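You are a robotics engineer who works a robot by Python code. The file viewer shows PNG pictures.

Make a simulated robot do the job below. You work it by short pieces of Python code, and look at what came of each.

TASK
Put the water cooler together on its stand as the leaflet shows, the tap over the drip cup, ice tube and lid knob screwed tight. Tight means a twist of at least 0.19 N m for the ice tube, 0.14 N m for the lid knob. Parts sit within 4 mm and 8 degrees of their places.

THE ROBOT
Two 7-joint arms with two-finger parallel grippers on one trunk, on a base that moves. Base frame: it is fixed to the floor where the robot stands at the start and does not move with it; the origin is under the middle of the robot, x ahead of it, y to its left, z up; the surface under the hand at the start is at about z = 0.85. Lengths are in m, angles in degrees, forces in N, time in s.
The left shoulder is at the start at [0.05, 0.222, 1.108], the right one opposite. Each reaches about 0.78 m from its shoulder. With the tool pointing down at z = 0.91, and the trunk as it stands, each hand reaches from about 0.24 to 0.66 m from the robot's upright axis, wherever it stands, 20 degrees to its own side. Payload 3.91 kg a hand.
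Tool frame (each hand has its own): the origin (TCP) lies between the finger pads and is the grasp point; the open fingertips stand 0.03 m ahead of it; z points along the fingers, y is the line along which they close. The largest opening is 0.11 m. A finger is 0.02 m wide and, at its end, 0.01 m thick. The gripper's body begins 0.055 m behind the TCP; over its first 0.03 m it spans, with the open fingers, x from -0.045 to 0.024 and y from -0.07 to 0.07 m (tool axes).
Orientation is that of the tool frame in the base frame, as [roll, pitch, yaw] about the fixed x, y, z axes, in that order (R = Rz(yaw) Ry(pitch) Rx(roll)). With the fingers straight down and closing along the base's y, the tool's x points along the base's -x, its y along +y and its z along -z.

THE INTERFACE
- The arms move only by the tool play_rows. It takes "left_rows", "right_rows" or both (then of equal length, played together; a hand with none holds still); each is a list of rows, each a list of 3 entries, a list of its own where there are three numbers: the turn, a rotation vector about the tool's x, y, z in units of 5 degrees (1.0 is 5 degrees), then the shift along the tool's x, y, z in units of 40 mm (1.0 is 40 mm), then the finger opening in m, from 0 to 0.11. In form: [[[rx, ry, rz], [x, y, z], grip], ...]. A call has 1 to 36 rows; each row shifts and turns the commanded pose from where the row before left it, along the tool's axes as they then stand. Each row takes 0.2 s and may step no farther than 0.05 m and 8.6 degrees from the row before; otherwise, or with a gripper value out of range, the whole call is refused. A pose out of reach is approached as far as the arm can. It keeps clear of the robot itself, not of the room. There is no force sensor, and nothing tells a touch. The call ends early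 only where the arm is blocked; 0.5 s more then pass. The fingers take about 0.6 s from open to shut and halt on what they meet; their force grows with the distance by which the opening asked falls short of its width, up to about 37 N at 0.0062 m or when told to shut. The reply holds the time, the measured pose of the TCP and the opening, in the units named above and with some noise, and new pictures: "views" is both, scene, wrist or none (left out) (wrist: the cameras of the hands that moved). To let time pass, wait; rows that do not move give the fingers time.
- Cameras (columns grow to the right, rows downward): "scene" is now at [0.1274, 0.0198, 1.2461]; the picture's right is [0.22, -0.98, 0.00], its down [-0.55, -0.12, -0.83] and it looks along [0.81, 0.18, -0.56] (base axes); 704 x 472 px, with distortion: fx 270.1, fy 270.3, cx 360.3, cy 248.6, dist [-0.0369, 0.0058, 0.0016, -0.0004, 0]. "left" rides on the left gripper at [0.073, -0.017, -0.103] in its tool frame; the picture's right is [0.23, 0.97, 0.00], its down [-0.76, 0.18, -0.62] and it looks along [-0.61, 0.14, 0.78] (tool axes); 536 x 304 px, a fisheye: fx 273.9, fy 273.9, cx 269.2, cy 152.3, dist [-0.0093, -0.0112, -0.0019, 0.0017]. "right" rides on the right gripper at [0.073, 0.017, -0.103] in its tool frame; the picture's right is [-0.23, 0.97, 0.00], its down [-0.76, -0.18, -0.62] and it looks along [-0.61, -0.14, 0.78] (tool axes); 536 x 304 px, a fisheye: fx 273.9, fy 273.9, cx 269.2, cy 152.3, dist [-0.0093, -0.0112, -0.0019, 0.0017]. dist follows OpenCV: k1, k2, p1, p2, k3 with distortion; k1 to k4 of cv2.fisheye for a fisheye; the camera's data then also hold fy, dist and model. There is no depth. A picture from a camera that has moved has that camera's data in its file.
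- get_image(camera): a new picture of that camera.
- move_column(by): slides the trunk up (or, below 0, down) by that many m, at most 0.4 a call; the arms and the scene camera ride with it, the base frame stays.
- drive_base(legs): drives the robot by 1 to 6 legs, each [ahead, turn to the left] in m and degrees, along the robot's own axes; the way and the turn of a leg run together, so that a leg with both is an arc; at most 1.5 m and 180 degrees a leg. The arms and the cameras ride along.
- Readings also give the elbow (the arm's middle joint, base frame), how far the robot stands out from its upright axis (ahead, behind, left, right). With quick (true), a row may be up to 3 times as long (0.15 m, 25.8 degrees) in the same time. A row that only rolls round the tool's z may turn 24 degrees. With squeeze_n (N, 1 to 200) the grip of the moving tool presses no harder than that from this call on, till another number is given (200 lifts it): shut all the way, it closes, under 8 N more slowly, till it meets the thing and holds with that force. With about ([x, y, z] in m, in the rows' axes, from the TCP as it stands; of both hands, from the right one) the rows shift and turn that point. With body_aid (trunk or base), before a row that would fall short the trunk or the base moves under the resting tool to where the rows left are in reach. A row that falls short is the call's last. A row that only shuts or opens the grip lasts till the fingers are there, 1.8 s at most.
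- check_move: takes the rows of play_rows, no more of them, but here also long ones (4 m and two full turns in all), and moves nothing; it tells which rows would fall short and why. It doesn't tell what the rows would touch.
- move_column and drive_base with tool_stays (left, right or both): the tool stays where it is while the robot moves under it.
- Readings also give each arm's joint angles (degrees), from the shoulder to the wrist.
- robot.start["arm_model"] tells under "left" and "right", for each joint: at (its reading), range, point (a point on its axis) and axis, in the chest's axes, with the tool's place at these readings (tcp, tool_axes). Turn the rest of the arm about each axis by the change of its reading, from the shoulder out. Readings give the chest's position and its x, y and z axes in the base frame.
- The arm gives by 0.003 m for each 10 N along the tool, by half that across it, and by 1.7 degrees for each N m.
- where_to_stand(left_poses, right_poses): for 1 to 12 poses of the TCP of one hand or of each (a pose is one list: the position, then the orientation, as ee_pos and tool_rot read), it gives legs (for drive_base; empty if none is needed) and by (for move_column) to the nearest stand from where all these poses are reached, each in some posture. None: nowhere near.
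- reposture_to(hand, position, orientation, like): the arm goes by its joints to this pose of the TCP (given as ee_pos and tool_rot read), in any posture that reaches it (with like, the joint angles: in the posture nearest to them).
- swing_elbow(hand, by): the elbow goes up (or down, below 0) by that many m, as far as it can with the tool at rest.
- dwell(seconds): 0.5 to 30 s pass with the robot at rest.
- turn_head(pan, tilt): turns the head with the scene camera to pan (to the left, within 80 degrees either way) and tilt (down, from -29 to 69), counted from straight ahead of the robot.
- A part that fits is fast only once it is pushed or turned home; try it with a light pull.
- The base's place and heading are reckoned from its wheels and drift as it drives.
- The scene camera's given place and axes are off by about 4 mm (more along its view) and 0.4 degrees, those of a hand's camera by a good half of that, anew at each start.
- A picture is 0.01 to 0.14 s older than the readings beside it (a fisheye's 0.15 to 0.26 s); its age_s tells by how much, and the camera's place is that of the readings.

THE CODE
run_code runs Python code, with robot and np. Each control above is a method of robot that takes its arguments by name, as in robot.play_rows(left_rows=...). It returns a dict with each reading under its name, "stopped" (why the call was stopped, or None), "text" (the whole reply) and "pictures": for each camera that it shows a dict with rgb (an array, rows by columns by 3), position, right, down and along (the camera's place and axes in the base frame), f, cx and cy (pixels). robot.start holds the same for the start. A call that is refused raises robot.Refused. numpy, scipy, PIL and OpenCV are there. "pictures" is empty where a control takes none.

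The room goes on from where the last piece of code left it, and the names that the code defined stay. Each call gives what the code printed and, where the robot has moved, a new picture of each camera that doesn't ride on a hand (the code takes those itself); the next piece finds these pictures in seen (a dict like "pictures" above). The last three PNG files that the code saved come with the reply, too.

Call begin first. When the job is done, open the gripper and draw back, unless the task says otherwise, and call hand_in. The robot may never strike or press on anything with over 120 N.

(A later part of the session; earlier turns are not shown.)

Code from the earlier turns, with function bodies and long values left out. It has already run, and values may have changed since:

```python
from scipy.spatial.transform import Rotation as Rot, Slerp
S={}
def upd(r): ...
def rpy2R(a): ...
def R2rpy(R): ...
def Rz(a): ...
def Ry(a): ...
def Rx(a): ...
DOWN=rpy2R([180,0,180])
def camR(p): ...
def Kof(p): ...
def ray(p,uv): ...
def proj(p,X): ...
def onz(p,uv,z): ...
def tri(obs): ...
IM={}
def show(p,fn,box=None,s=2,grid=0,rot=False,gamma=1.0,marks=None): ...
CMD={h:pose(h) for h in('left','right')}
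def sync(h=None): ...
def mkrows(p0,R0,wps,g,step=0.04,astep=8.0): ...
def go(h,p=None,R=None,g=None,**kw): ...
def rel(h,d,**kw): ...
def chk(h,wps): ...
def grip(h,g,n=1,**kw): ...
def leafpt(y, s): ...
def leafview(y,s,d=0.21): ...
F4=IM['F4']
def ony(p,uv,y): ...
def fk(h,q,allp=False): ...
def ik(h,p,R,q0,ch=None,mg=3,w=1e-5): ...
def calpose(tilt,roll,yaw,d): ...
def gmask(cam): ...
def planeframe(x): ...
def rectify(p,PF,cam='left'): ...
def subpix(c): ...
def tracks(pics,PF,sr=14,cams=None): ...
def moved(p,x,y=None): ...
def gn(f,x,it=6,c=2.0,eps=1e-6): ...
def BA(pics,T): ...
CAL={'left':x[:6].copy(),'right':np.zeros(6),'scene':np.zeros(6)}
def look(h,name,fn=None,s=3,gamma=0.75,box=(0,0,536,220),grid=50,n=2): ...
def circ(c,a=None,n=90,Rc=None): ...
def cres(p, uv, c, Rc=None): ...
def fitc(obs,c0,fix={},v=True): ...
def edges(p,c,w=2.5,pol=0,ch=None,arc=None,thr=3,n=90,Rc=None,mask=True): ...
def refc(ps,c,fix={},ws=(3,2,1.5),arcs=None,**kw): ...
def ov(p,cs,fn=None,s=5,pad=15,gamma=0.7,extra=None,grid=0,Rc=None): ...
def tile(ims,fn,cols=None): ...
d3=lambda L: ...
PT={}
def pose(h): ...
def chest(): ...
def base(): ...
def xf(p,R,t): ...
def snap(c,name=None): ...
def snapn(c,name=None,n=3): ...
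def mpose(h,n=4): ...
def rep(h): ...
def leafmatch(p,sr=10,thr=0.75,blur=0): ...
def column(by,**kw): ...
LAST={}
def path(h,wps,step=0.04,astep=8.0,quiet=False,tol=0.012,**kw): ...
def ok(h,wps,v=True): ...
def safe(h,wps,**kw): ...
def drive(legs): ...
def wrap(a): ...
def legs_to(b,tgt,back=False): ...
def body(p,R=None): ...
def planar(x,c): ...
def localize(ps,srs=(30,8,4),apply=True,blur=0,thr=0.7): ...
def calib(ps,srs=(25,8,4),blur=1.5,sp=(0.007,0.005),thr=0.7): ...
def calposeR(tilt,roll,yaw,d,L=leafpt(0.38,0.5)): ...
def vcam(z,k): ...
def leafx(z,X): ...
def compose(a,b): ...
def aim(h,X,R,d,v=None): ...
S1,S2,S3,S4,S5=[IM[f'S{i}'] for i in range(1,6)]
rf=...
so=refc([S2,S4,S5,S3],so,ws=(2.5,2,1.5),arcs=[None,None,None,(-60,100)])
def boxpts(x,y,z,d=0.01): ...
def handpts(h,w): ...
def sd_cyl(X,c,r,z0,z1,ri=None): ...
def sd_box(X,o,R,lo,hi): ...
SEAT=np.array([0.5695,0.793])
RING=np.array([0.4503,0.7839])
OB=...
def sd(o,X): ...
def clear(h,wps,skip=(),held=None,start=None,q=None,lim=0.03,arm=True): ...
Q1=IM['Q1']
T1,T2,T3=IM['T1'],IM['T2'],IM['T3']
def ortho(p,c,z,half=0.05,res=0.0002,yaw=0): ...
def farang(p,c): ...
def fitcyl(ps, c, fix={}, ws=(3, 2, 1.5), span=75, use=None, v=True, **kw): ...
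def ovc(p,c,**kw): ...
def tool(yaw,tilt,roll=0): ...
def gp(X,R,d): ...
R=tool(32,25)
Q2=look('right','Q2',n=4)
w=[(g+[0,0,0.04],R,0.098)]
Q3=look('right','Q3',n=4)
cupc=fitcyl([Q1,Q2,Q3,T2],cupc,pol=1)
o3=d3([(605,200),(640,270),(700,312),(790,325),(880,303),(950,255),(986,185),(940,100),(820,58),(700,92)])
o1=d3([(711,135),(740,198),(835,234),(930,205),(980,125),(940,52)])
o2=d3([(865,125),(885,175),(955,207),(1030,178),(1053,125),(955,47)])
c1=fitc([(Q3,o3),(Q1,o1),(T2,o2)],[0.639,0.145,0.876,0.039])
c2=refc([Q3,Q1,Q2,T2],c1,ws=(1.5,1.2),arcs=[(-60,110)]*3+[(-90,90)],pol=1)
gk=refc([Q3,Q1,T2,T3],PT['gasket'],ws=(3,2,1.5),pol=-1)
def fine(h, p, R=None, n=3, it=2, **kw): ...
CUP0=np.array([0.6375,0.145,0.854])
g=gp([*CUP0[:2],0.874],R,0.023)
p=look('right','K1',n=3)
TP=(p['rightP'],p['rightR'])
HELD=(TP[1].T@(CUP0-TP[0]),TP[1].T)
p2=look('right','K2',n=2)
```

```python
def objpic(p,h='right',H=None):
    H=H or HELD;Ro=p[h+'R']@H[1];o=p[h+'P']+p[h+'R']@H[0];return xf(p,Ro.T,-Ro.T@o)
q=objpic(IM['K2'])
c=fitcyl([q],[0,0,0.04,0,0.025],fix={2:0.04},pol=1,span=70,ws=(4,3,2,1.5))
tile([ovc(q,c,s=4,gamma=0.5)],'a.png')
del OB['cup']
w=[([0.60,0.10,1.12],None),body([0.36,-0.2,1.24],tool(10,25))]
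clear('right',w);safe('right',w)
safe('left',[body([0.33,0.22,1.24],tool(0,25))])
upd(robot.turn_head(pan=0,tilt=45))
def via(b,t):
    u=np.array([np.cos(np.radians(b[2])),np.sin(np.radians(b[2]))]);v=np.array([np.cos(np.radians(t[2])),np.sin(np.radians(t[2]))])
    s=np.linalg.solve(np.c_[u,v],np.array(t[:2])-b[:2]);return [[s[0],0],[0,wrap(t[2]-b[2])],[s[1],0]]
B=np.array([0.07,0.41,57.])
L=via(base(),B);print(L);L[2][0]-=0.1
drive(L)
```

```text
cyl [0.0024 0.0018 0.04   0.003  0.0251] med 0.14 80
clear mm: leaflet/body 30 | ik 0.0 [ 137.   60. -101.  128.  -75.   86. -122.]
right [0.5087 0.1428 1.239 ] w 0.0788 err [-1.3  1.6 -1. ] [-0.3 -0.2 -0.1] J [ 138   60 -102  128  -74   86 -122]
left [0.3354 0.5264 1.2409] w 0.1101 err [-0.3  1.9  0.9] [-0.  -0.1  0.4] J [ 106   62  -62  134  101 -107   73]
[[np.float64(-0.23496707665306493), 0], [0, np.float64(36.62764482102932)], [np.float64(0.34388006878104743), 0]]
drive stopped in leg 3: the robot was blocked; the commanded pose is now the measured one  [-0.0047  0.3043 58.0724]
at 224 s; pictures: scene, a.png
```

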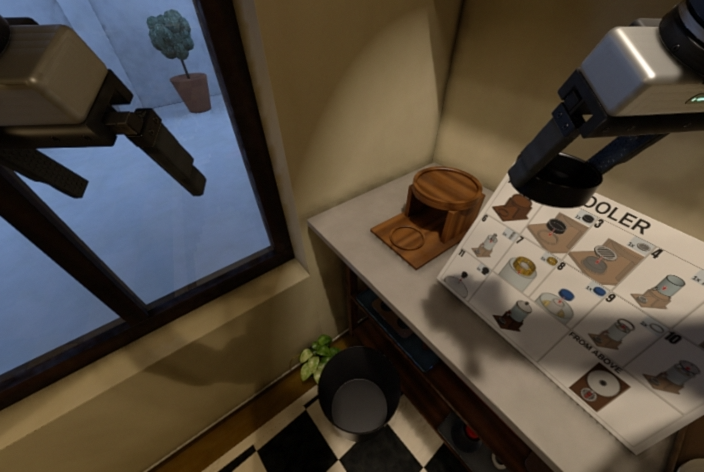

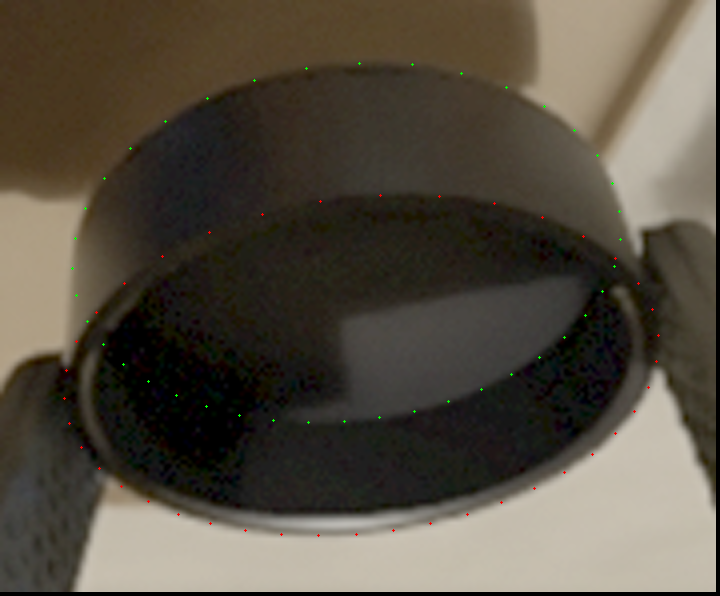

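```python
print(LAST['r']['text'])
p=snapn('scene','B1',2)
Rc,tc=localize([p],srs=(40,10,4),blur=1.5);p=xf(p,Rc,tc)
F2,F3=IM['F2'],IM['F3']
binb=fitc([(F2,[(197,102),(250,102),(223,76),(223,129)]),(F3,d3([(690,490),(775,571),(868,490)]))],[0.24,0.68,0.01,0.12],fix={2:0.005})
binr=fitc([(F2,[(177,112),(258,112),(218,70),(218,152)]),(F3,d3([(652,530),(700,452),(790,420),(890,455),(944,540)]))],[0.24,0.68,0.38,0.135])
ov(p,[binb,binr],'a.png',s=7,pad=30,gamma=0.5)
```

```text
clock: 222.1
left_ee_pos: [-0.0263, 0.7071, 1.2408]
left_tool_rot: [-179.7, 25.0, -121.0]
left_gripper_width: 0.1101
left_joint angles: [105.7, 62.1, -61.8, 133.8, 100.9, -107.3, 72.7]
left_elbow: [-0.3158, 0.7236, 1.2867]
right_ee_pos: [0.3476, 0.5124, 1.2372]
right_tool_rot: [-179.5, 24.9, -111.2]
right_gripper_width: 0.0788
right_joint angles: [138.0, 59.8, -102.7, 128.8, -74.7, 85.1, -121.8]
right_elbow: [0.4769, 0.2025, 1.3593]
trunk travel left (down, up): [-0.479, 0.003]
robot x, y, heading: [-0.0135, 0.3055, 58.7]
stands out: [0.391, 0.293, 0.542, 0.531]
chest position: [-0.0098, 0.3078, 1.2383]
chest axes: [[0.5215, 0.8532, -0.0007], [-0.8532, 0.5215, 0.0], [0.0004, 0.0006, 1.0]]
head pan, tilt: [0.0, 45.0]
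stopped in leg 3: the robot was blocked; the commanded pose is now the measured one
loc dx,dy mm [ 2.7934 -0.1734] deg -0.871 n 213 med 0.1
base [-0.0019  0.3043 57.2009]
circle [0.2379 0.6896 0.005  0.1238] med px 0.11 n 7
circle [0.2404 0.6905 0.2863 0.1528] med px 0.12 n 9
at 225 s; pictures: scene, a.png
```

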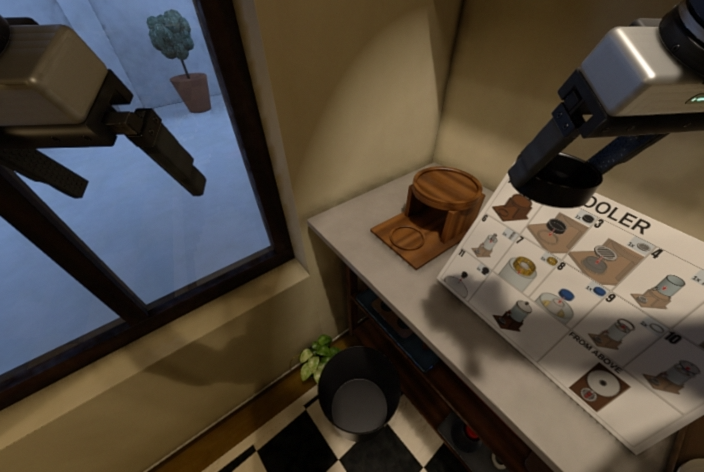

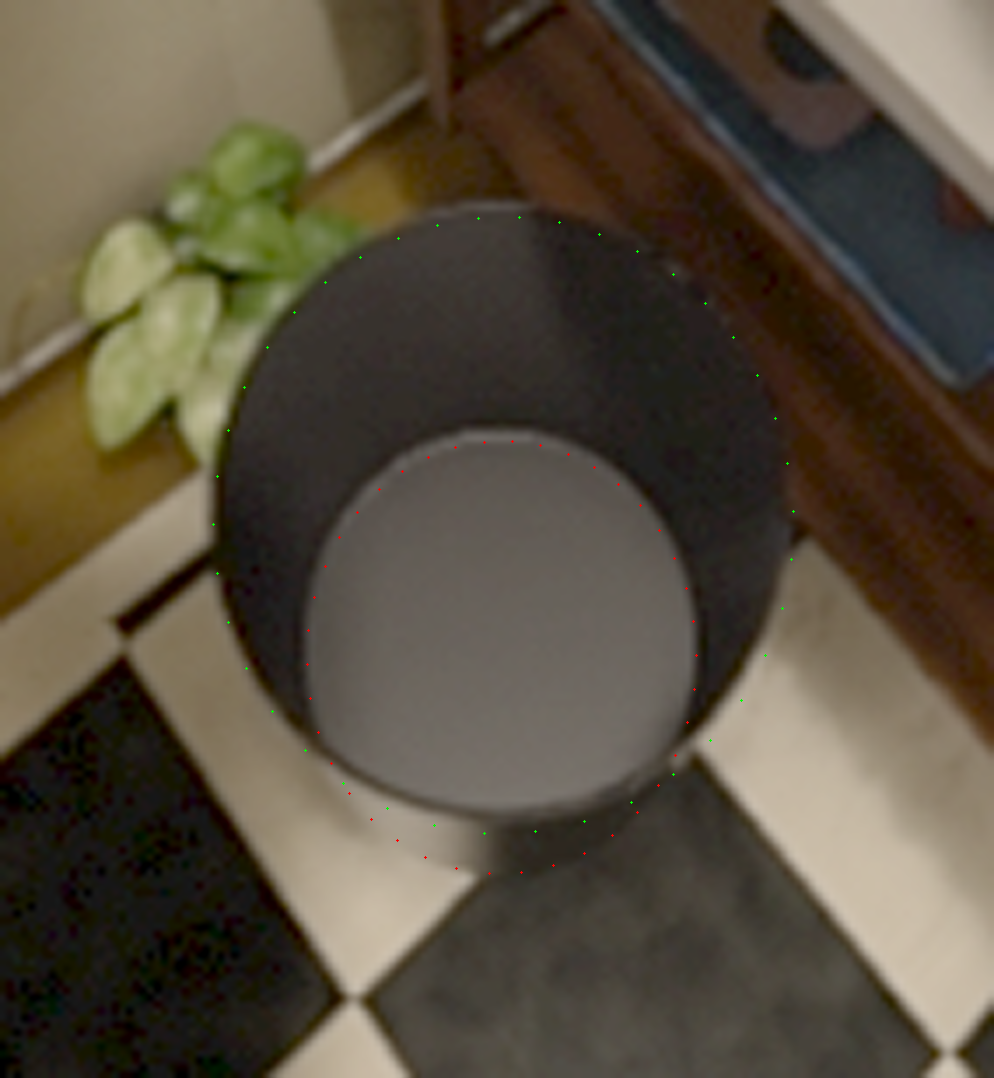

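```python
B1=xf(IM['B1'],Rc,tc)
H2=moved(IM['H2'],CAL['scene']);H5=moved(IM['H5'],CAL['scene'])
edge=lambda y:0.2645+(1.0187-y)*0.0928
for z in(0,0.05,0.1,0.15):
    X=np.vstack([onz(H2,[(250,252),(400,262),(436,266)],z),onz(F3,d3([(415,35),(480,185),(645,545)]),z),onz(F4,d3([(280,300),(310,390)]),z)])
    print(z,(X[:,0]-edge(X[:,1])).round(3))
print('leg foot',onz(H2,(437,271),0),edge(onz(H2,(437,271),0)[1]))
binr2=fitc([(B1,np.array([(215,510),(505,200),(793,510),(505,818),(300,735),(700,735)])/7+np.array(proj(B1,circ(binr,n=40)).min(0)-30).astype(int)-0.43)],binr,fix={2:binr[2]})
for pos in[(0.09,0.235),(0.10,0.24),(0.11,0.24)]:
  for hd in(85,95,105,115):
    sh=Rz(hd)@[0.05,-0.222,0]+[*pos,0];sl=Rz(hd)@[0.05,0.222,0]+[*pos,0]
    print(pos,hd,'bin',np.hypot(*(binr2[:2]-pos)).round(3),'R-seat',np.hypot(*(SEAT-sh[:2])).round(3),'L-tap',np.hypot(*(np.array([0.465,0.786])-sl[:2])).round(3))
```

```text
0 [0.147 0.157 0.152 0.143 0.139 0.151 0.131 0.15 ]
0.05 [0.13  0.14  0.134 0.131 0.127 0.138 0.12  0.138]
0.1 [0.113 0.122 0.117 0.118 0.115 0.125 0.109 0.126]
0.15 [0.095 0.104 0.1   0.106 0.103 0.113 0.098 0.114]
leg foot [ 0.5119 -0.2689  0.    ] 0.3839869588848455
circle [0.2444 0.6972 0.2863 0.1543] med px 0.13 n 6
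(0.09, 0.235) 85 bin 0.487 R-seat 0.585 L-tap 0.763
(0.09, 0.235) 95 bin 0.487 R-seat 0.555 L-tap 0.795
(0.09, 0.235) 105 bin 0.487 R-seat 0.531 L-tap 0.823
(0.09, 0.235) 115 bin 0.487 R-seat 0.515 L-tap 0.846
(0.1, 0.24) 85 bin 0.479 R-seat 0.577 L-tap 0.752
(0.1, 0.24) 95 bin 0.479 R-seat 0.546 L-tap 0.784
(0.1, 0.24) 105 bin 0.479 R-seat 0.521 L-tap 0.812
(0.1, 0.24) 115 bin 0.479 R-seat 0.505 L-tap 0.836
(0.11, 0.24) 85 bin 0.477 R-seat 0.573 L-tap 0.745
(0.11, 0.24) 95 bin 0.477 R-seat 0.541 L-tap 0.776
(0.11, 0.24) 105 bin 0.477 R-seat 0.516 L-tap 0.805
(0.11, 0.24) 115 bin 0.477 R-seat 0.499 L-tap 0.829
at 225 s; pictures: none, as the robot has not moved
```

```python
drive([[-0.06,0]])
ws=[body([0.2,0.38,1.05],Rz(55)@Ry(30)@DOWN),body([0.12,0.40,0.93],Rz(70)@Ry(52)@DOWN)]
safe('left',ws);look('left','F6','a.png',gamma=0.6,n=1)
w=body([0.24,0.26,0.93],Rz(15)@Ry(52)@DOWN)
if ok('left',[w]): path('left',[w]);look('left','F7','b.png',gamma=0.6,n=1)
safe('left',[body([0.28,0.3,1.05],Rz(15)@Ry(10)@DOWN),body([0.33,0.22,1.24],tool(0,25))])
```

```text
drive None  [-0.0295  0.2524 57.1009]
left [-0.301  0.571  0.929] w 0.1101 err [-1.   0.3 -1. ] [-0.  -0.1  0.1] J [  72  109 -118  105  132  -77   42]
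left [-0.1178  0.5957  0.9302] w 0.1101 err [-0.6  0.3  0.2] [-0.1 -0.  -0.1] J [  77   60 -111  104  119  -90   51]
left [-0.0346  0.6489  1.2422] w 0.1101 err [ 0.1 -0.4  2.2] [ 0.2 -0.   0. ] J [ 122   64  -79  134  104 -100   72]
at 237 s; pictures: scene, a.png, b.png
```

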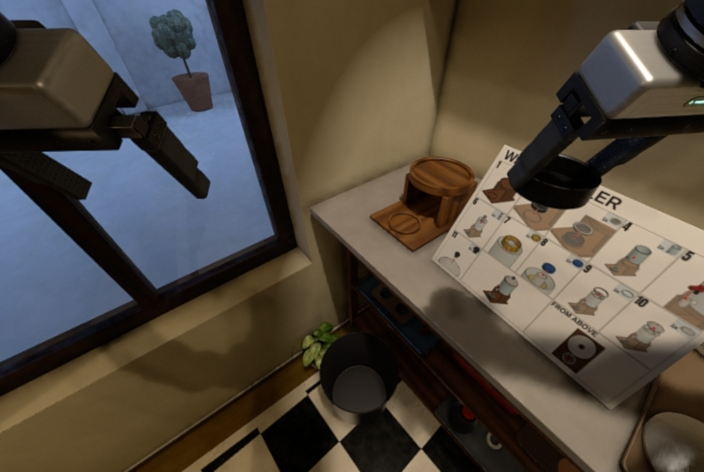

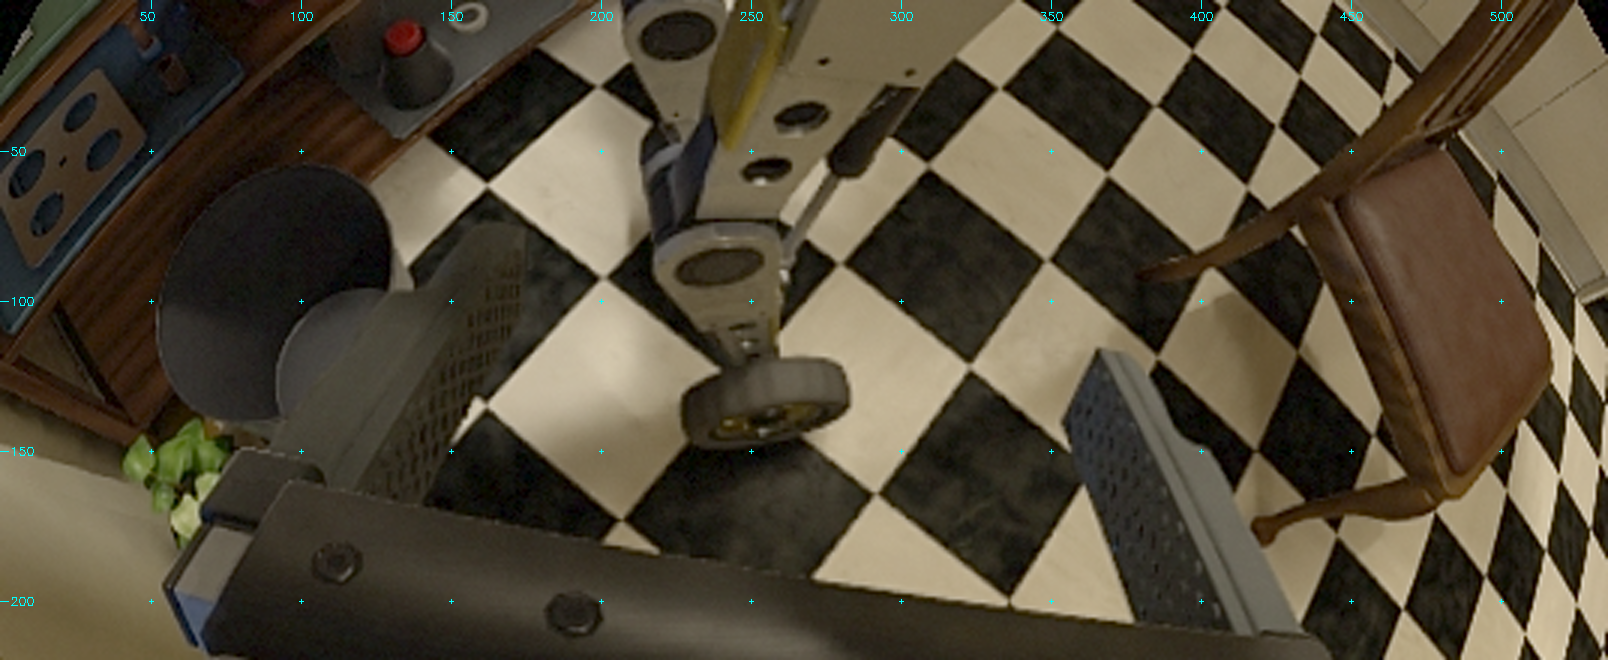

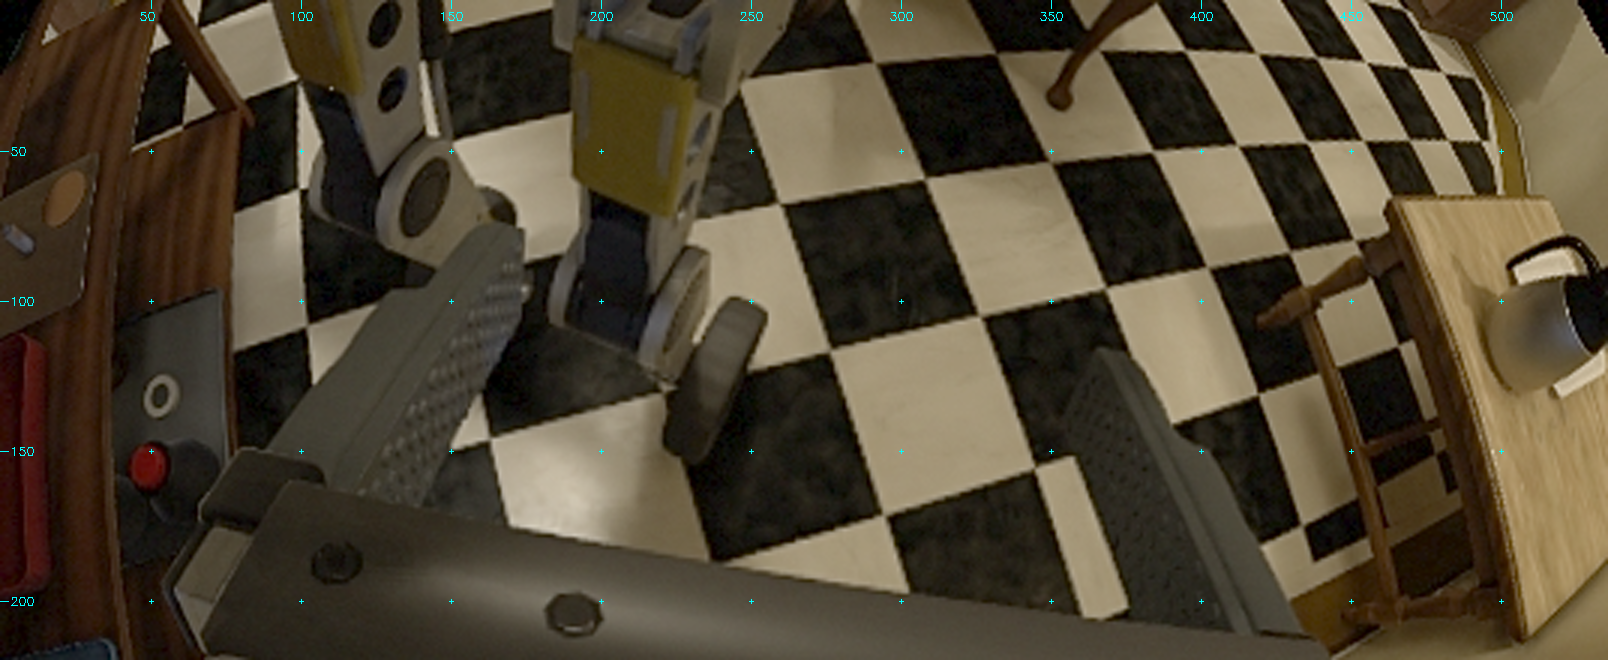

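```python
F6,F7=IM['F6'],IM['F7'];b=base()
tob=lambda X:Rz(-b[2])@(X-[b[0],b[1],0])
for a,c in[((802,117),(703,135)),((767,170),(692,197)),((720,266),(682,305)),((730,148),(668,217))]:
    X,e=tri([(F6,d3(a)),(F7,d3(c))]);print(tob(X),e)
for uv in[(920,85),(985,25),(1020,0)]:
    d=Rz(-b[2])@ray(F6,d3(uv));o=tob(F6['position']);print([(o+d*(y-o[1])/d[1]).round(3) for y in(0.16,0.18)])
print('chair',onz(F6,d3([(1140,275),(1262,535)]),0))
```

```text
[0.023  0.1546 0.6582] [array([ 0.4, -0.5]), array([0.1, 0.6])]
[0.0367 0.1578 0.6069] [array([ 0.8, -1. ]), array([0.2, 1.3])]
[0.0583 0.167  0.4877] [array([ 0.8, -1. ]), array([0.2, 1.3])]
[0.0639 0.154  0.6274] [array([-0.2,  0.2]), array([-0. , -0.3])]
[array([-0.039,  0.16 ,  0.693]), array([-0.025,  0.18 ,  0.719])]
[array([-0.059,  0.16 ,  0.748]), array([-0.043,  0.18 ,  0.771])]
[array([-0.071,  0.16 ,  0.771]), array([-0.054,  0.18 ,  0.792])]
chair [[-0.4329 -0.3223  0.    ]
 [-0.8827 -0.1597  0.    ]]
at 237 s; pictures: none, as the robot has not moved
```

```python
B=np.array([0.115,0.243,105.])
def loc(pan=None,tilt=45):
    b=base()
    if pan is None: pan=float(np.clip(wrap(np.degrees(np.arctan2(0.43-b[1],0.5-b[0]))-b[2]),-60,60))
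    upd(robot.turn_head(pan=pan,tilt=tilt));p=snapn('scene',None,3)
    Rc,tc=localize([p],srs=(40,10,4),blur=1.5);return xf(p,Rc,tc)
L=legs_to(base(),B);print(L)
drive(L[:2]);p=loc()
print('bin dist',np.hypot(*(binr2[:2]-base()[:2])),'edge',edge(base()[1])-base()[0])
```

```text
[[0, np.float64(-60.948992301703754)], [np.float64(0.14461175636239215), 0], [0, np.float64(108.84812216991668)]]
drive None  [ 0.1118  0.2397 -4.4991]
loc dx,dy mm [-0.5165  2.6602] deg 1.101 n 266 med 0.08
base [ 0.1123  0.2457 -3.7984]
bin dist 0.4704022056965249 edge 0.2239355791709185
at 246 s; pictures: scene
```

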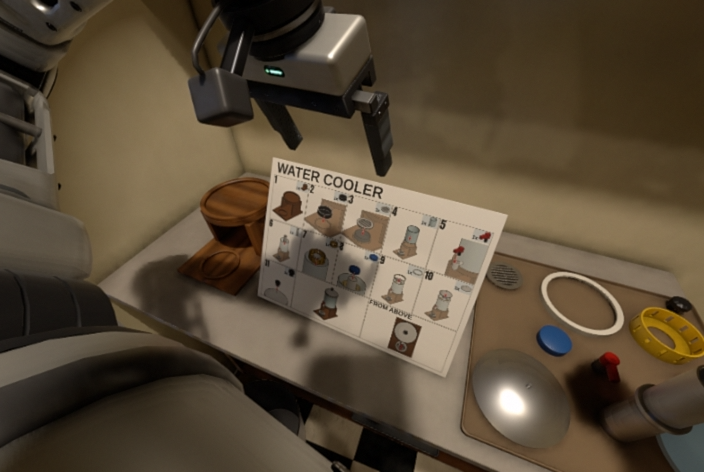

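```python
drive([[0,105-base()[2]]])
upd(robot.turn_head(pan=-55,tilt=42));p=snapn('scene','B2',2);show(p,'a.png',s=2,gamma=0.7)
```

```text
drive None  [  0.1123   0.2445 107.2016]
at 256 s; pictures: scene, a.png
```

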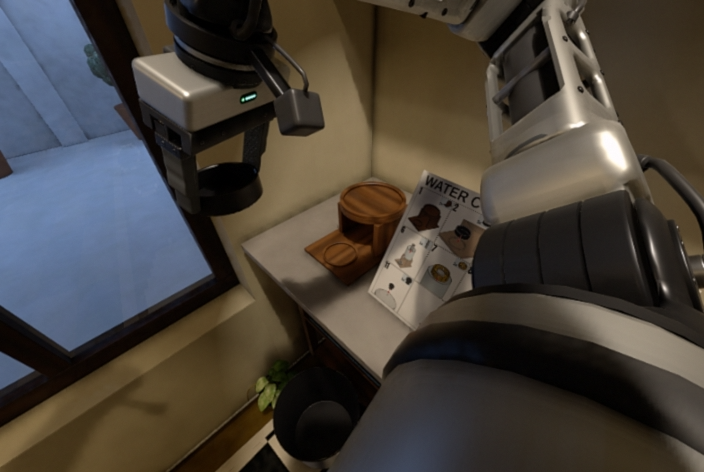

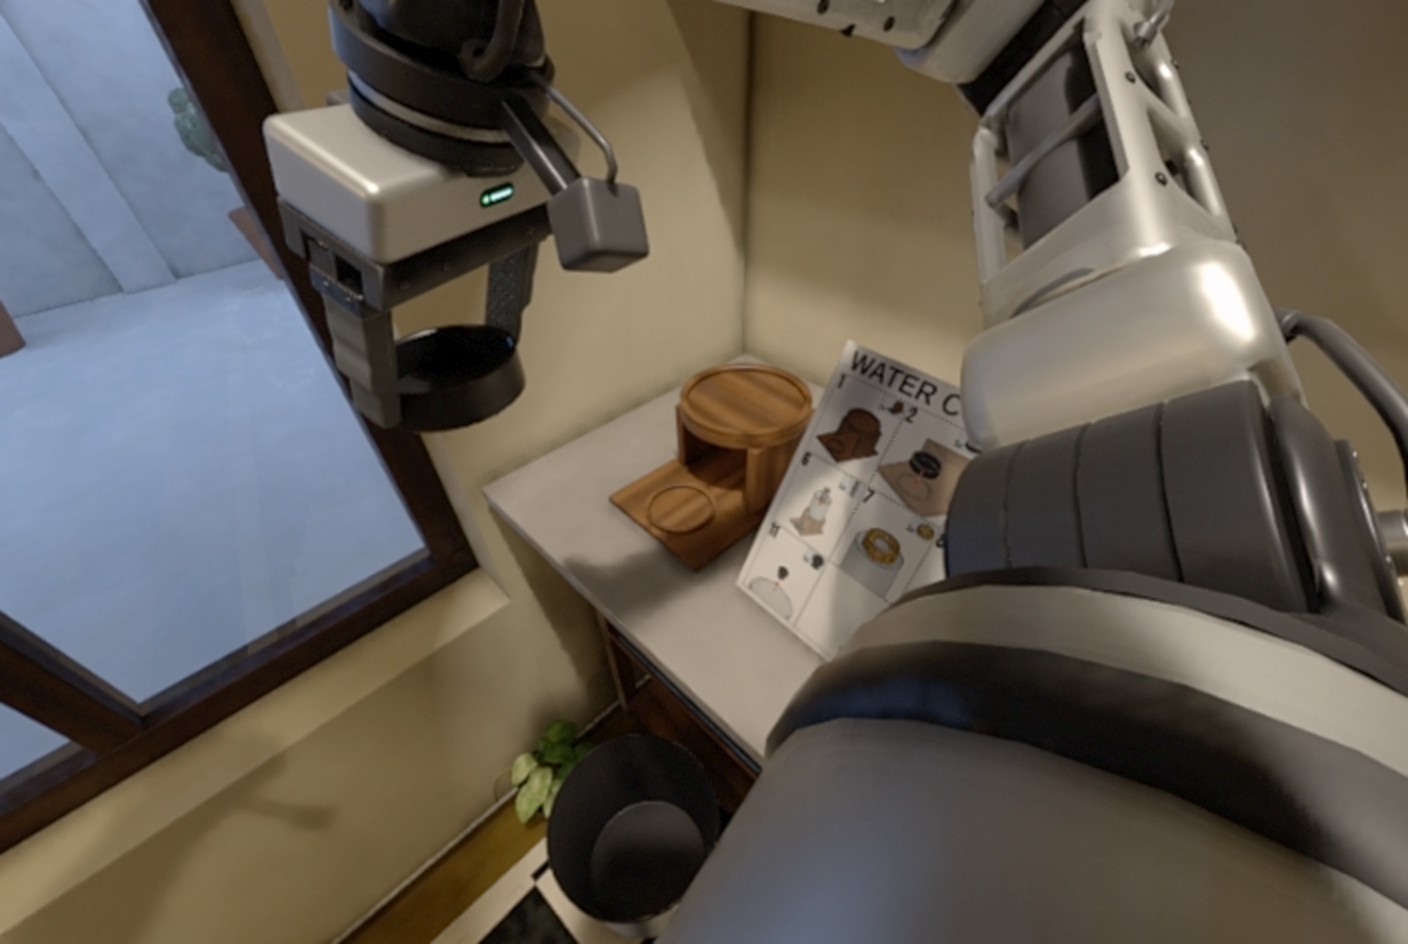

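```python
Rc,tc=localize([IM['B2']],srs=(45,10,4),blur=1.5);p=xf(IM['B2'],Rc,tc)
ov(p,[so,rf],'a.png',s=8)
HELD=(HELD[0]+HELD[1]@np.array([0.0024,0.0018,0.003]),HELD[1])   # cup bottom centre in the tool frame
def place(o,Ro,H=None):
    H=H or HELD;R=Ro@H[1].T;return np.array(o,float)-R@H[0],R
def cylpts(r,z0,z1,n=24,m=3,c=(0,0)):
    a=np.linspace(0,2*np.pi,n,endpoint=False);return np.vstack([np.c_[c[0]+r*np.cos(a),c[1]+r*np.sin(a),z+0*a] for z in np.linspace(z0,z1,m)])
def heldpts(X): return X@HELD[1].T+HELD[0]
print(HELD)
for yaw in(10,25,40):
    Ro=Rz(yaw-32)
    w=[place([0.36,0.72,1.12],Ro),place([0.40,0.78,0.93],Ro),place([*RING,0.885],Ro),place([*RING,0.862],Ro)]
    print(yaw);clear('right',w,held=heldpts(cylpts(0.04,0,0.022)));print(ok('right',w))
```

```text
loc dx,dy mm [ 1.156  -0.6246] deg -2.471 n 93 med 0.1
base [  0.1134   0.2439 104.8306]
(array([ 0.0038, -0.0002,  0.0388]), array([[-0.7686, -0.4816, -0.421 ],
       [-0.5316,  0.847 ,  0.0016],
       [ 0.3558,  0.225 , -0.907 ]]))
10
clear mm: plate/held 0, plate/fing 5, table/held 12, table/fing 17, legs/held 22, seat/body 28 | ik 0.0 [  97.   54. -134.   86. -105.   67.  -46.]
True
25
clear mm: plate/held 0, plate/fing 5, table/held 12, table/fing 17, seat/body 21, legs/held 22 | ik 0.0 [  98.   59. -135.   92. -113.   64.  -56.]
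True
40
clear mm: plate/held 0, plate/fing 5, seat/body 6, table/held 12, legs/body 16, table/fing 17, legs/held 22 | ik 0.0 [  98.   64. -134.   97. -120.   59.  -67.]
True
at 256 s; pictures: scene, a.png
```

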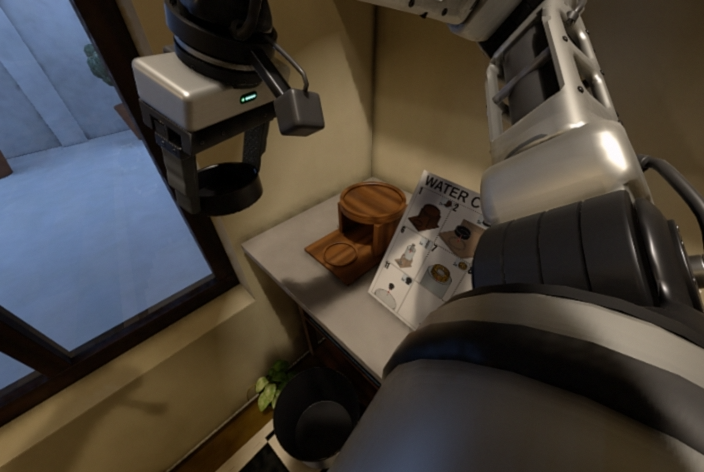

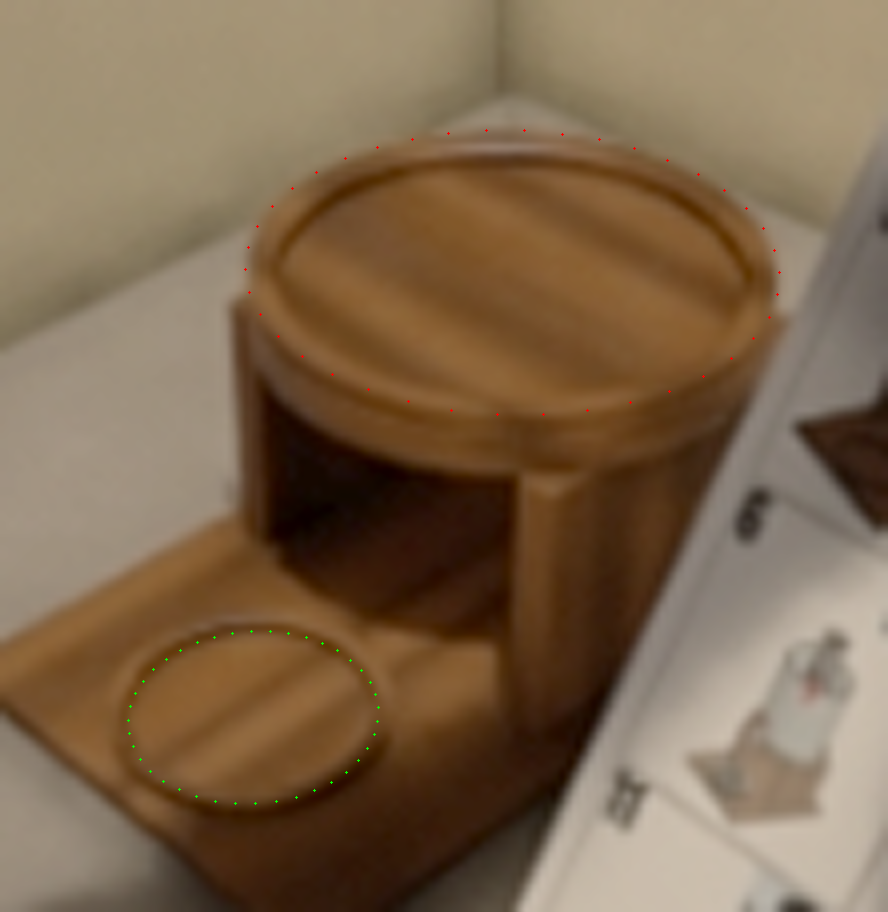

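```python
Ro=Rz(12-32)
w=[place([0.36,0.72,1.12],Ro),place([0.41,0.78,0.96],Ro)]
safe('right',w);a=look('right','K3',n=3)
fine('right',*place([*RING,0.893],Ro));b=look('right','K4',n=3)
tile([show(q,None,s=3,box=(130,0,410,170),gamma=0.6,marks=[(proj(q,circ(rf,n=40)),(0,255,0)),(proj(q,circ(so,n=80)),(255,0,0))]) for q in(a,b)],'a.png')
```

```text
right [0.3982 0.7774 0.9964] w 0.0788 err [ 0.8  0.  -0.4] [0.2 0.2 0.1] J [ 106   58 -125   97 -104   84  -48]
fine [ 0.5  1.6 -1.4] [ 0.11 -0.08  0.1 ]
at 268 s; pictures: scene, a.png
```

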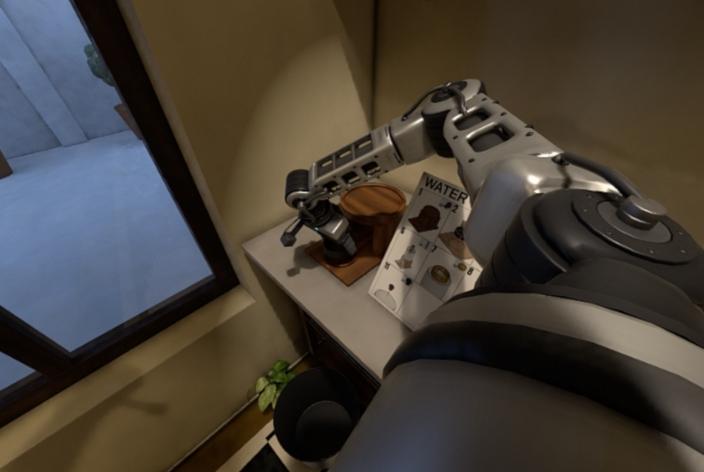

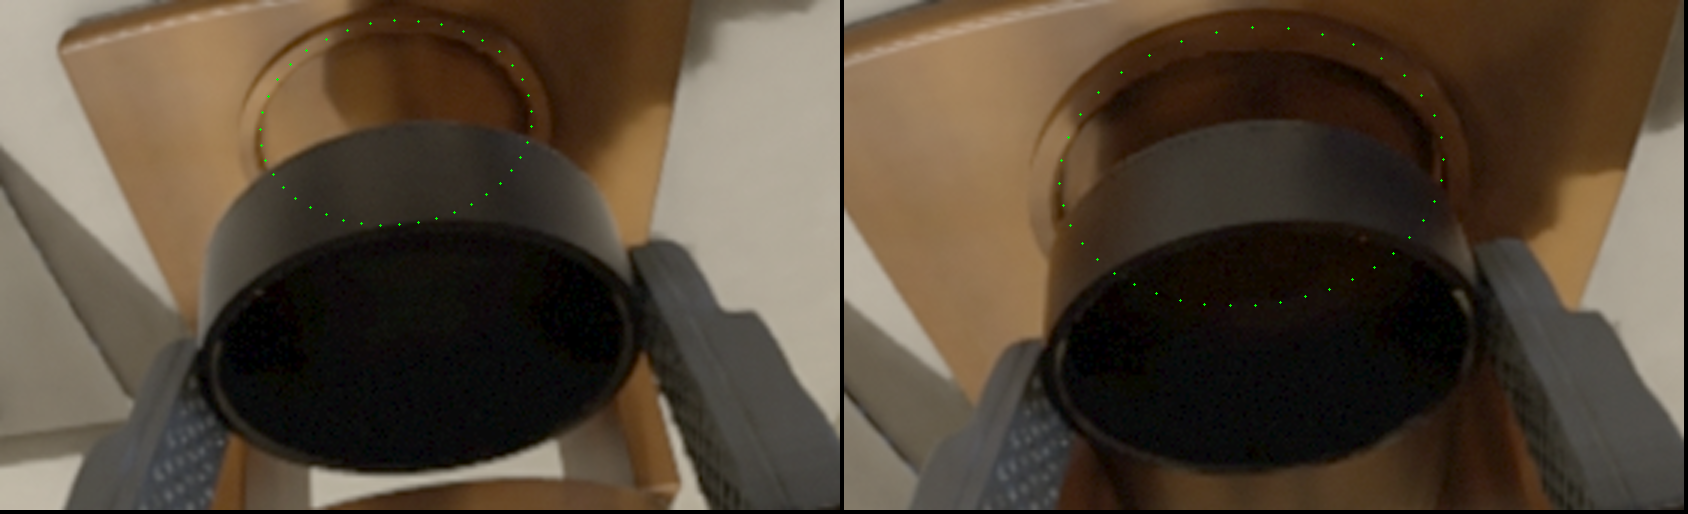

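```python
ri=fitc([(S1,d3([(830,14),(740,25)])),(S5,d3([(820,33),(750,60),(900,62)])),(IM['K3'],np.array([(400,33),(330,48),(480,52)])/3+[130-.33,-.33]),(IM['K4'],np.array([(1260-844,50),(1150-844,72),(1370-844,72)])/3+[130-.33,-.33])],[*RING,0.868,0.042],fix={0:RING[0],1:RING[1]})
cs=[[*RING,0.868,0.042],[*RING,0.862,0.048],[*RING,0.862,0.042]]
tile([ov(q,cs,s=5,pad=8,gamma=0.6) for q in(S1,S5,IM['K3'],IM['K4'])],'a.png',2)
print(IM['K4']['rightP']+IM['K4']['rightR']@HELD[0])
```

```text
circle [0.4503 0.7839 0.8706 0.0417] med px 0.63 n 11
[0.4489 0.7829 0.8937]
at 268 s; pictures: a.png
```

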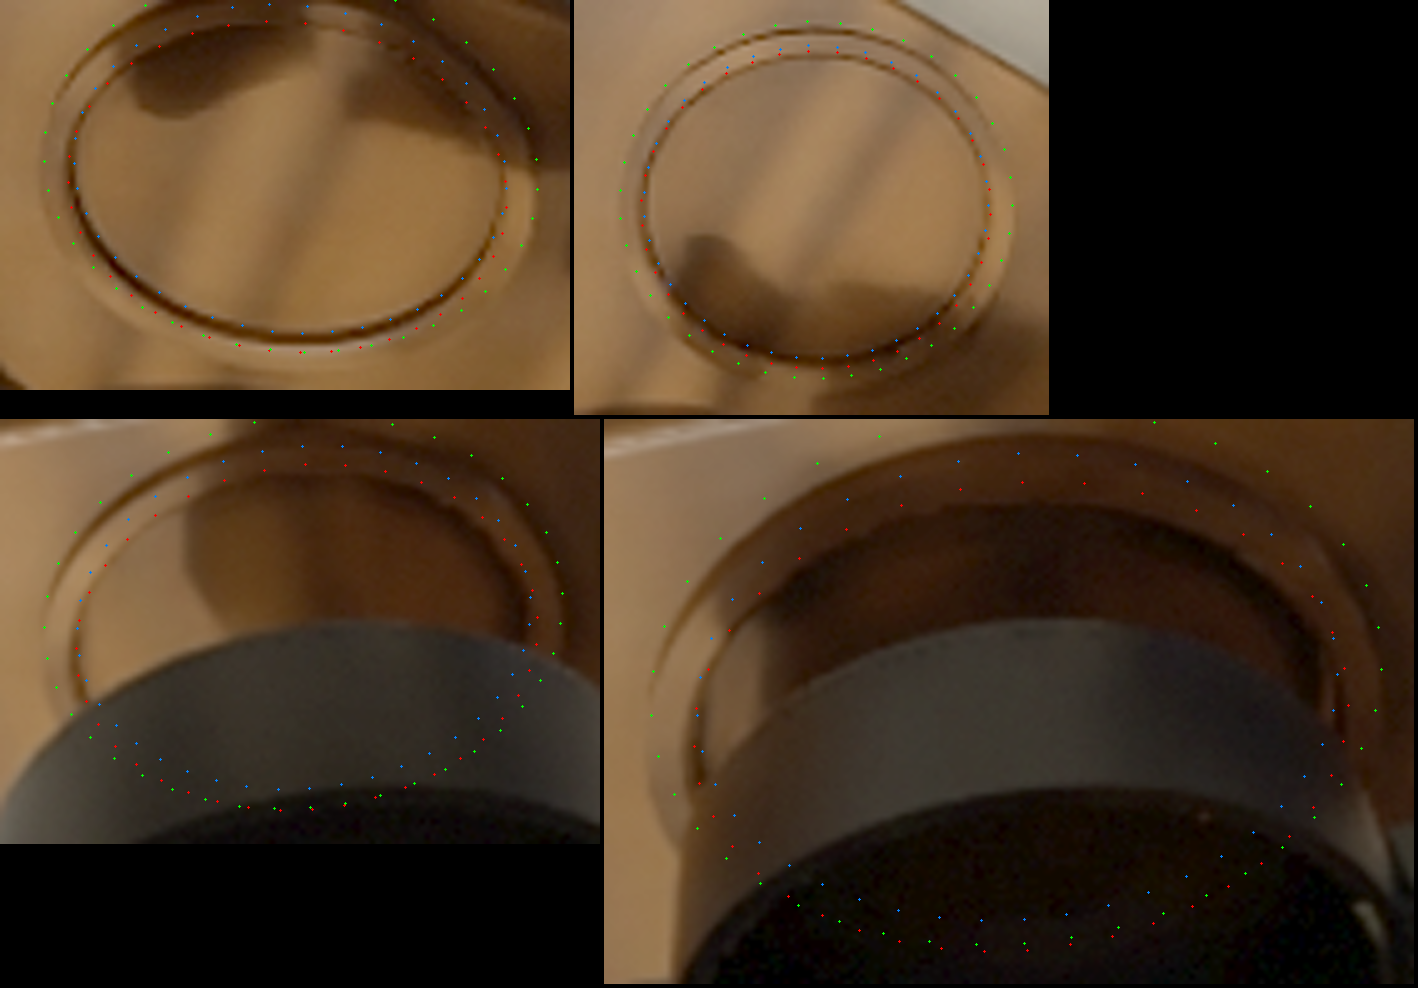

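```python
def objat(h='right',n=3):
    p,R=mpose(h,n);return p+R@HELD[0],R@HELD[1]
def lower(xy,zs,Ro,h='right',n=3,corr=True,stop=0.003):
    # step the held part down, nulling the sideways error by the readings
    off=np.zeros(3)
    for z in zs:
        go(h,*place(np.r_[xy,z]+off,Ro),step=0.008,quiet=True);o,Rm=objat(h,n);e=o-np.r_[xy,z]
        print(f'z {z:.4f} err',np.round(e*1000,1),np.round(Rot.from_matrix(Rm@Ro.T).as_rotvec(degrees=True),2),'w',S[h+'_gripper_width'])
        if corr: off[:2]-=0.7*e[:2]
        if e[2]>stop: print('held up');break
    return off
tg=np.array([0.4524,0.7835])
off=lower(tg,[0.885,0.879,0.874],Ro)
look('right','K5','a.png',box=(130,0,410,170),grid=0,n=1)
```

```text
z 0.8850 err [-0.3 -1.1  0.9] [-0.33  0.24  0.03] w 0.0788
z 0.8790 err [-0.7 -0.9  1.2] [-0.33  0.24  0.03] w 0.0788
z 0.8740 err [0.  0.7 0.6] [-0.33  0.24  0.03] w 0.0788
at 275 s; pictures: scene, a.png
```

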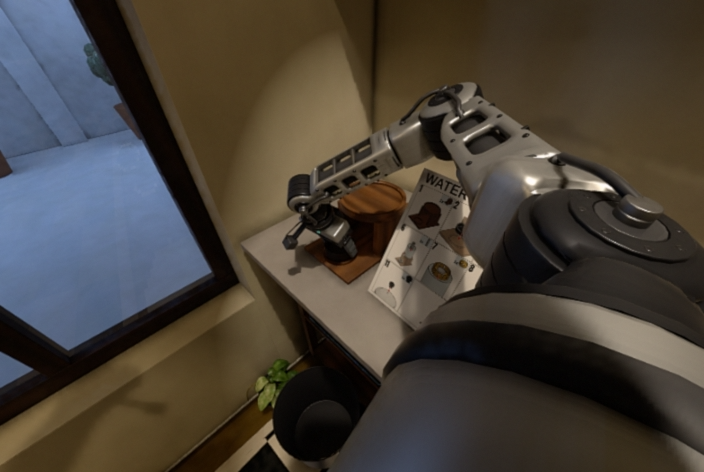

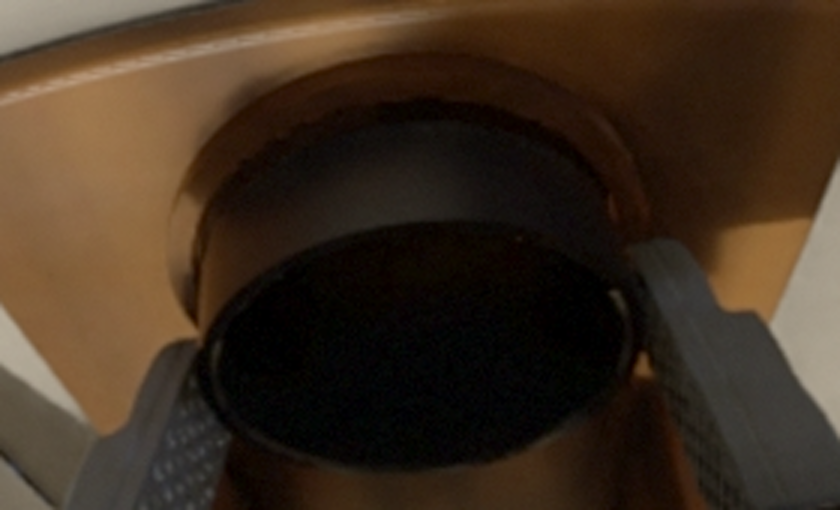

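```python
for i in range(5):
    upd(robot.dwell(seconds=0.5 if i<3 else 2));print(S['clock'],S['right_ee_pos'],S['right_tool_rot'],S['right_joint angles'],S['left_ee_pos'],S['left_tool_rot'],S['chest position'])
for z in[0.870,0.866,0.863,0.861]:
    go('right',*place(np.r_[tg,z]+off,Ro),step=0.008,quiet=True);o,Rm=objat(n=1);print(z,np.round((o-np.r_[tg,z])*1000,1),np.round(Rot.from_matrix(Rm@Ro.T).as_rotvec(degrees=True),2))
look('right','K6','a.png',box=(130,0,410,170),grid=0,n=1)
```

```text
275.6 [0.402, 0.7998, 0.9115] [-179.8, 24.6, -164.9] [93.3, 59.8, -124.0, 89.2, -109.4, 73.4, -50.4] [-0.2034, 0.4962, 1.2384] [179.9, 24.9, -72.6] [0.1034, 0.2466, 1.2335]
276.1 [0.402, 0.7998, 0.9115] [-179.8, 24.6, -164.9] [93.3, 59.8, -124.0, 89.2, -109.4, 73.4, -50.4] [-0.2034, 0.4962, 1.2384] [179.9, 24.9, -72.6] [0.1034, 0.2466, 1.2335]
276.6 [0.402, 0.7998, 0.9115] [-179.8, 24.6, -164.9] [93.3, 59.8, -124.0, 89.2, -109.4, 73.4, -50.4] [-0.2034, 0.4962, 1.2384] [179.9, 24.9, -72.6] [0.1034, 0.2466, 1.2335]
278.6 [0.402, 0.7998, 0.9115] [-179.8, 24.6, -164.9] [93.3, 59.8, -124.0, 89.2, -109.4, 73.4, -50.4] [-0.2034, 0.4962, 1.2384] [179.9, 24.9, -72.6] [0.1034, 0.2466, 1.2335]
280.6 [0.402, 0.7998, 0.9115] [-179.8, 24.6, -164.9] [93.3, 59.8, -124.0, 89.2, -109.4, 73.4, -50.4] [-0.2034, 0.4962, 1.2384] [179.9, 24.9, -72.6] [0.1034, 0.2466, 1.2335]
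0.87 [ 0.3 -0.8  0.7] [-0.33  0.24  0.03]
0.866 [-0.9  0.9  2.7] [-0.11  0.08 -0.08]
0.863 [-1.   1.   5.6] [-0.2   0.06 -0.13]
0.861 [-1.1  1.2  7.6] [-0.18 -0.04 -0.23]
at 285 s; pictures: scene, a.png
```

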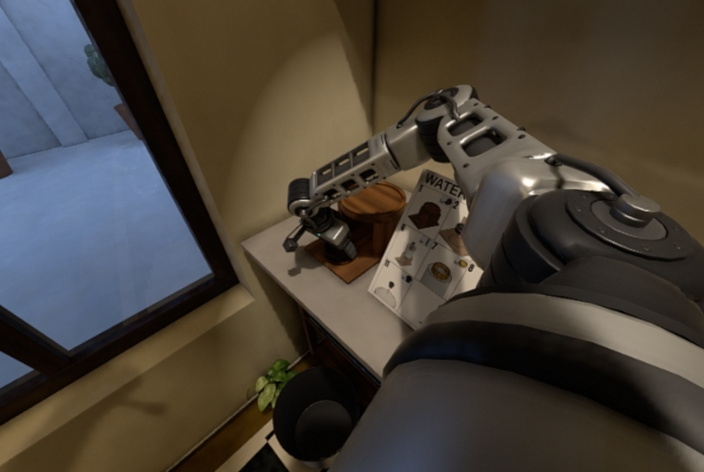

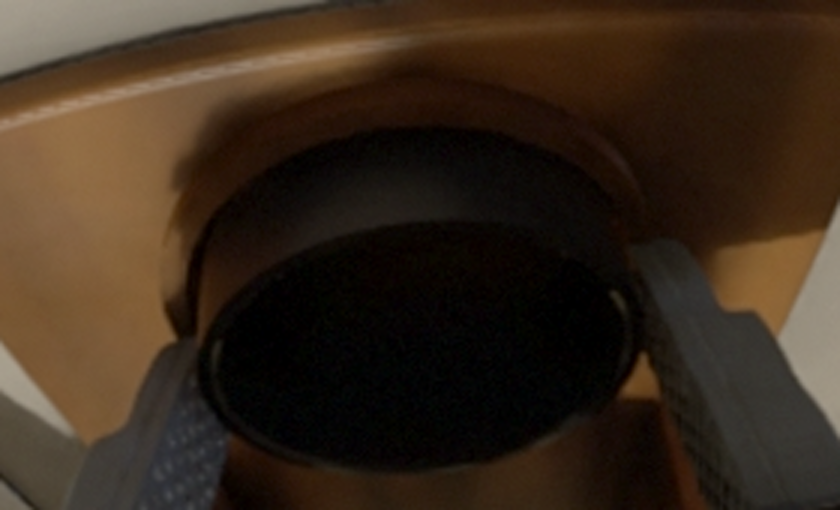

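```python
def snapn(c,name=None,n=2):
    robot.dwell(seconds=0.5);ps=[snap(c) for i in range(n)]
    p=dict(ps[-1]);p['rgb']=np.mean([q['rgb'] for q in ps],0).round().astype(np.uint8)
    if name: IM[name]=p
    return p
def mpose(h,n=1):
    upd(robot.dwell(seconds=0.5));return pose(h)
go('right',*place(np.r_[tg,0.8675]+off,Ro),step=0.008)
grip('right',0.1)
R=CMD['right'][1]
go('right',CMD['right'][0]-0.03*R[:,2],step=0.01);a=look('right','K7')
go('right',CMD['right'][0]-0.05*R[:,2]+[-0.03,0,0]);b=look('right','K8')
w=[([0.36,0.79,0.945],tool(5,55))];clear('right',w);safe('right',w);c=look('right','K9')
tile([show(q,None,s=3,box=(150,0,390,150),gamma=0.6) for q in(a,b,c)],'a.png',2)
```

```text
right [0.439  0.7821 0.9057] w 0.0788 err [-1.5  0.2  1.4] [-0.2  0.2  0.2] J [  92   59 -124   89 -110   73  -50]
grip right 0.0999
right [0.4279 0.7778 0.9329] w 0.0999 err [-0.3 -1.3  1.4] [-0.2  0.3 -0.4] J [  96   60 -122   92 -109   77  -49]
right [0.3779 0.7739 0.9779] w 0.0999 err [ 0.4 -0.7  1. ] [-0.2  0.3 -0.4] J [ 100   57 -119   97 -105   86  -45]
clear mm:  | ik 0.0 [  90.   33. -127.   79. -112.  101.  -30.]
right [0.3604 0.7886 0.9453] w 0.0999 err [ 0.4 -1.4  0.3] [-0.2  0.2 -0.4] J [  91   32 -128   79 -111  101  -30]
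at 291 s; pictures: scene, a.png
```

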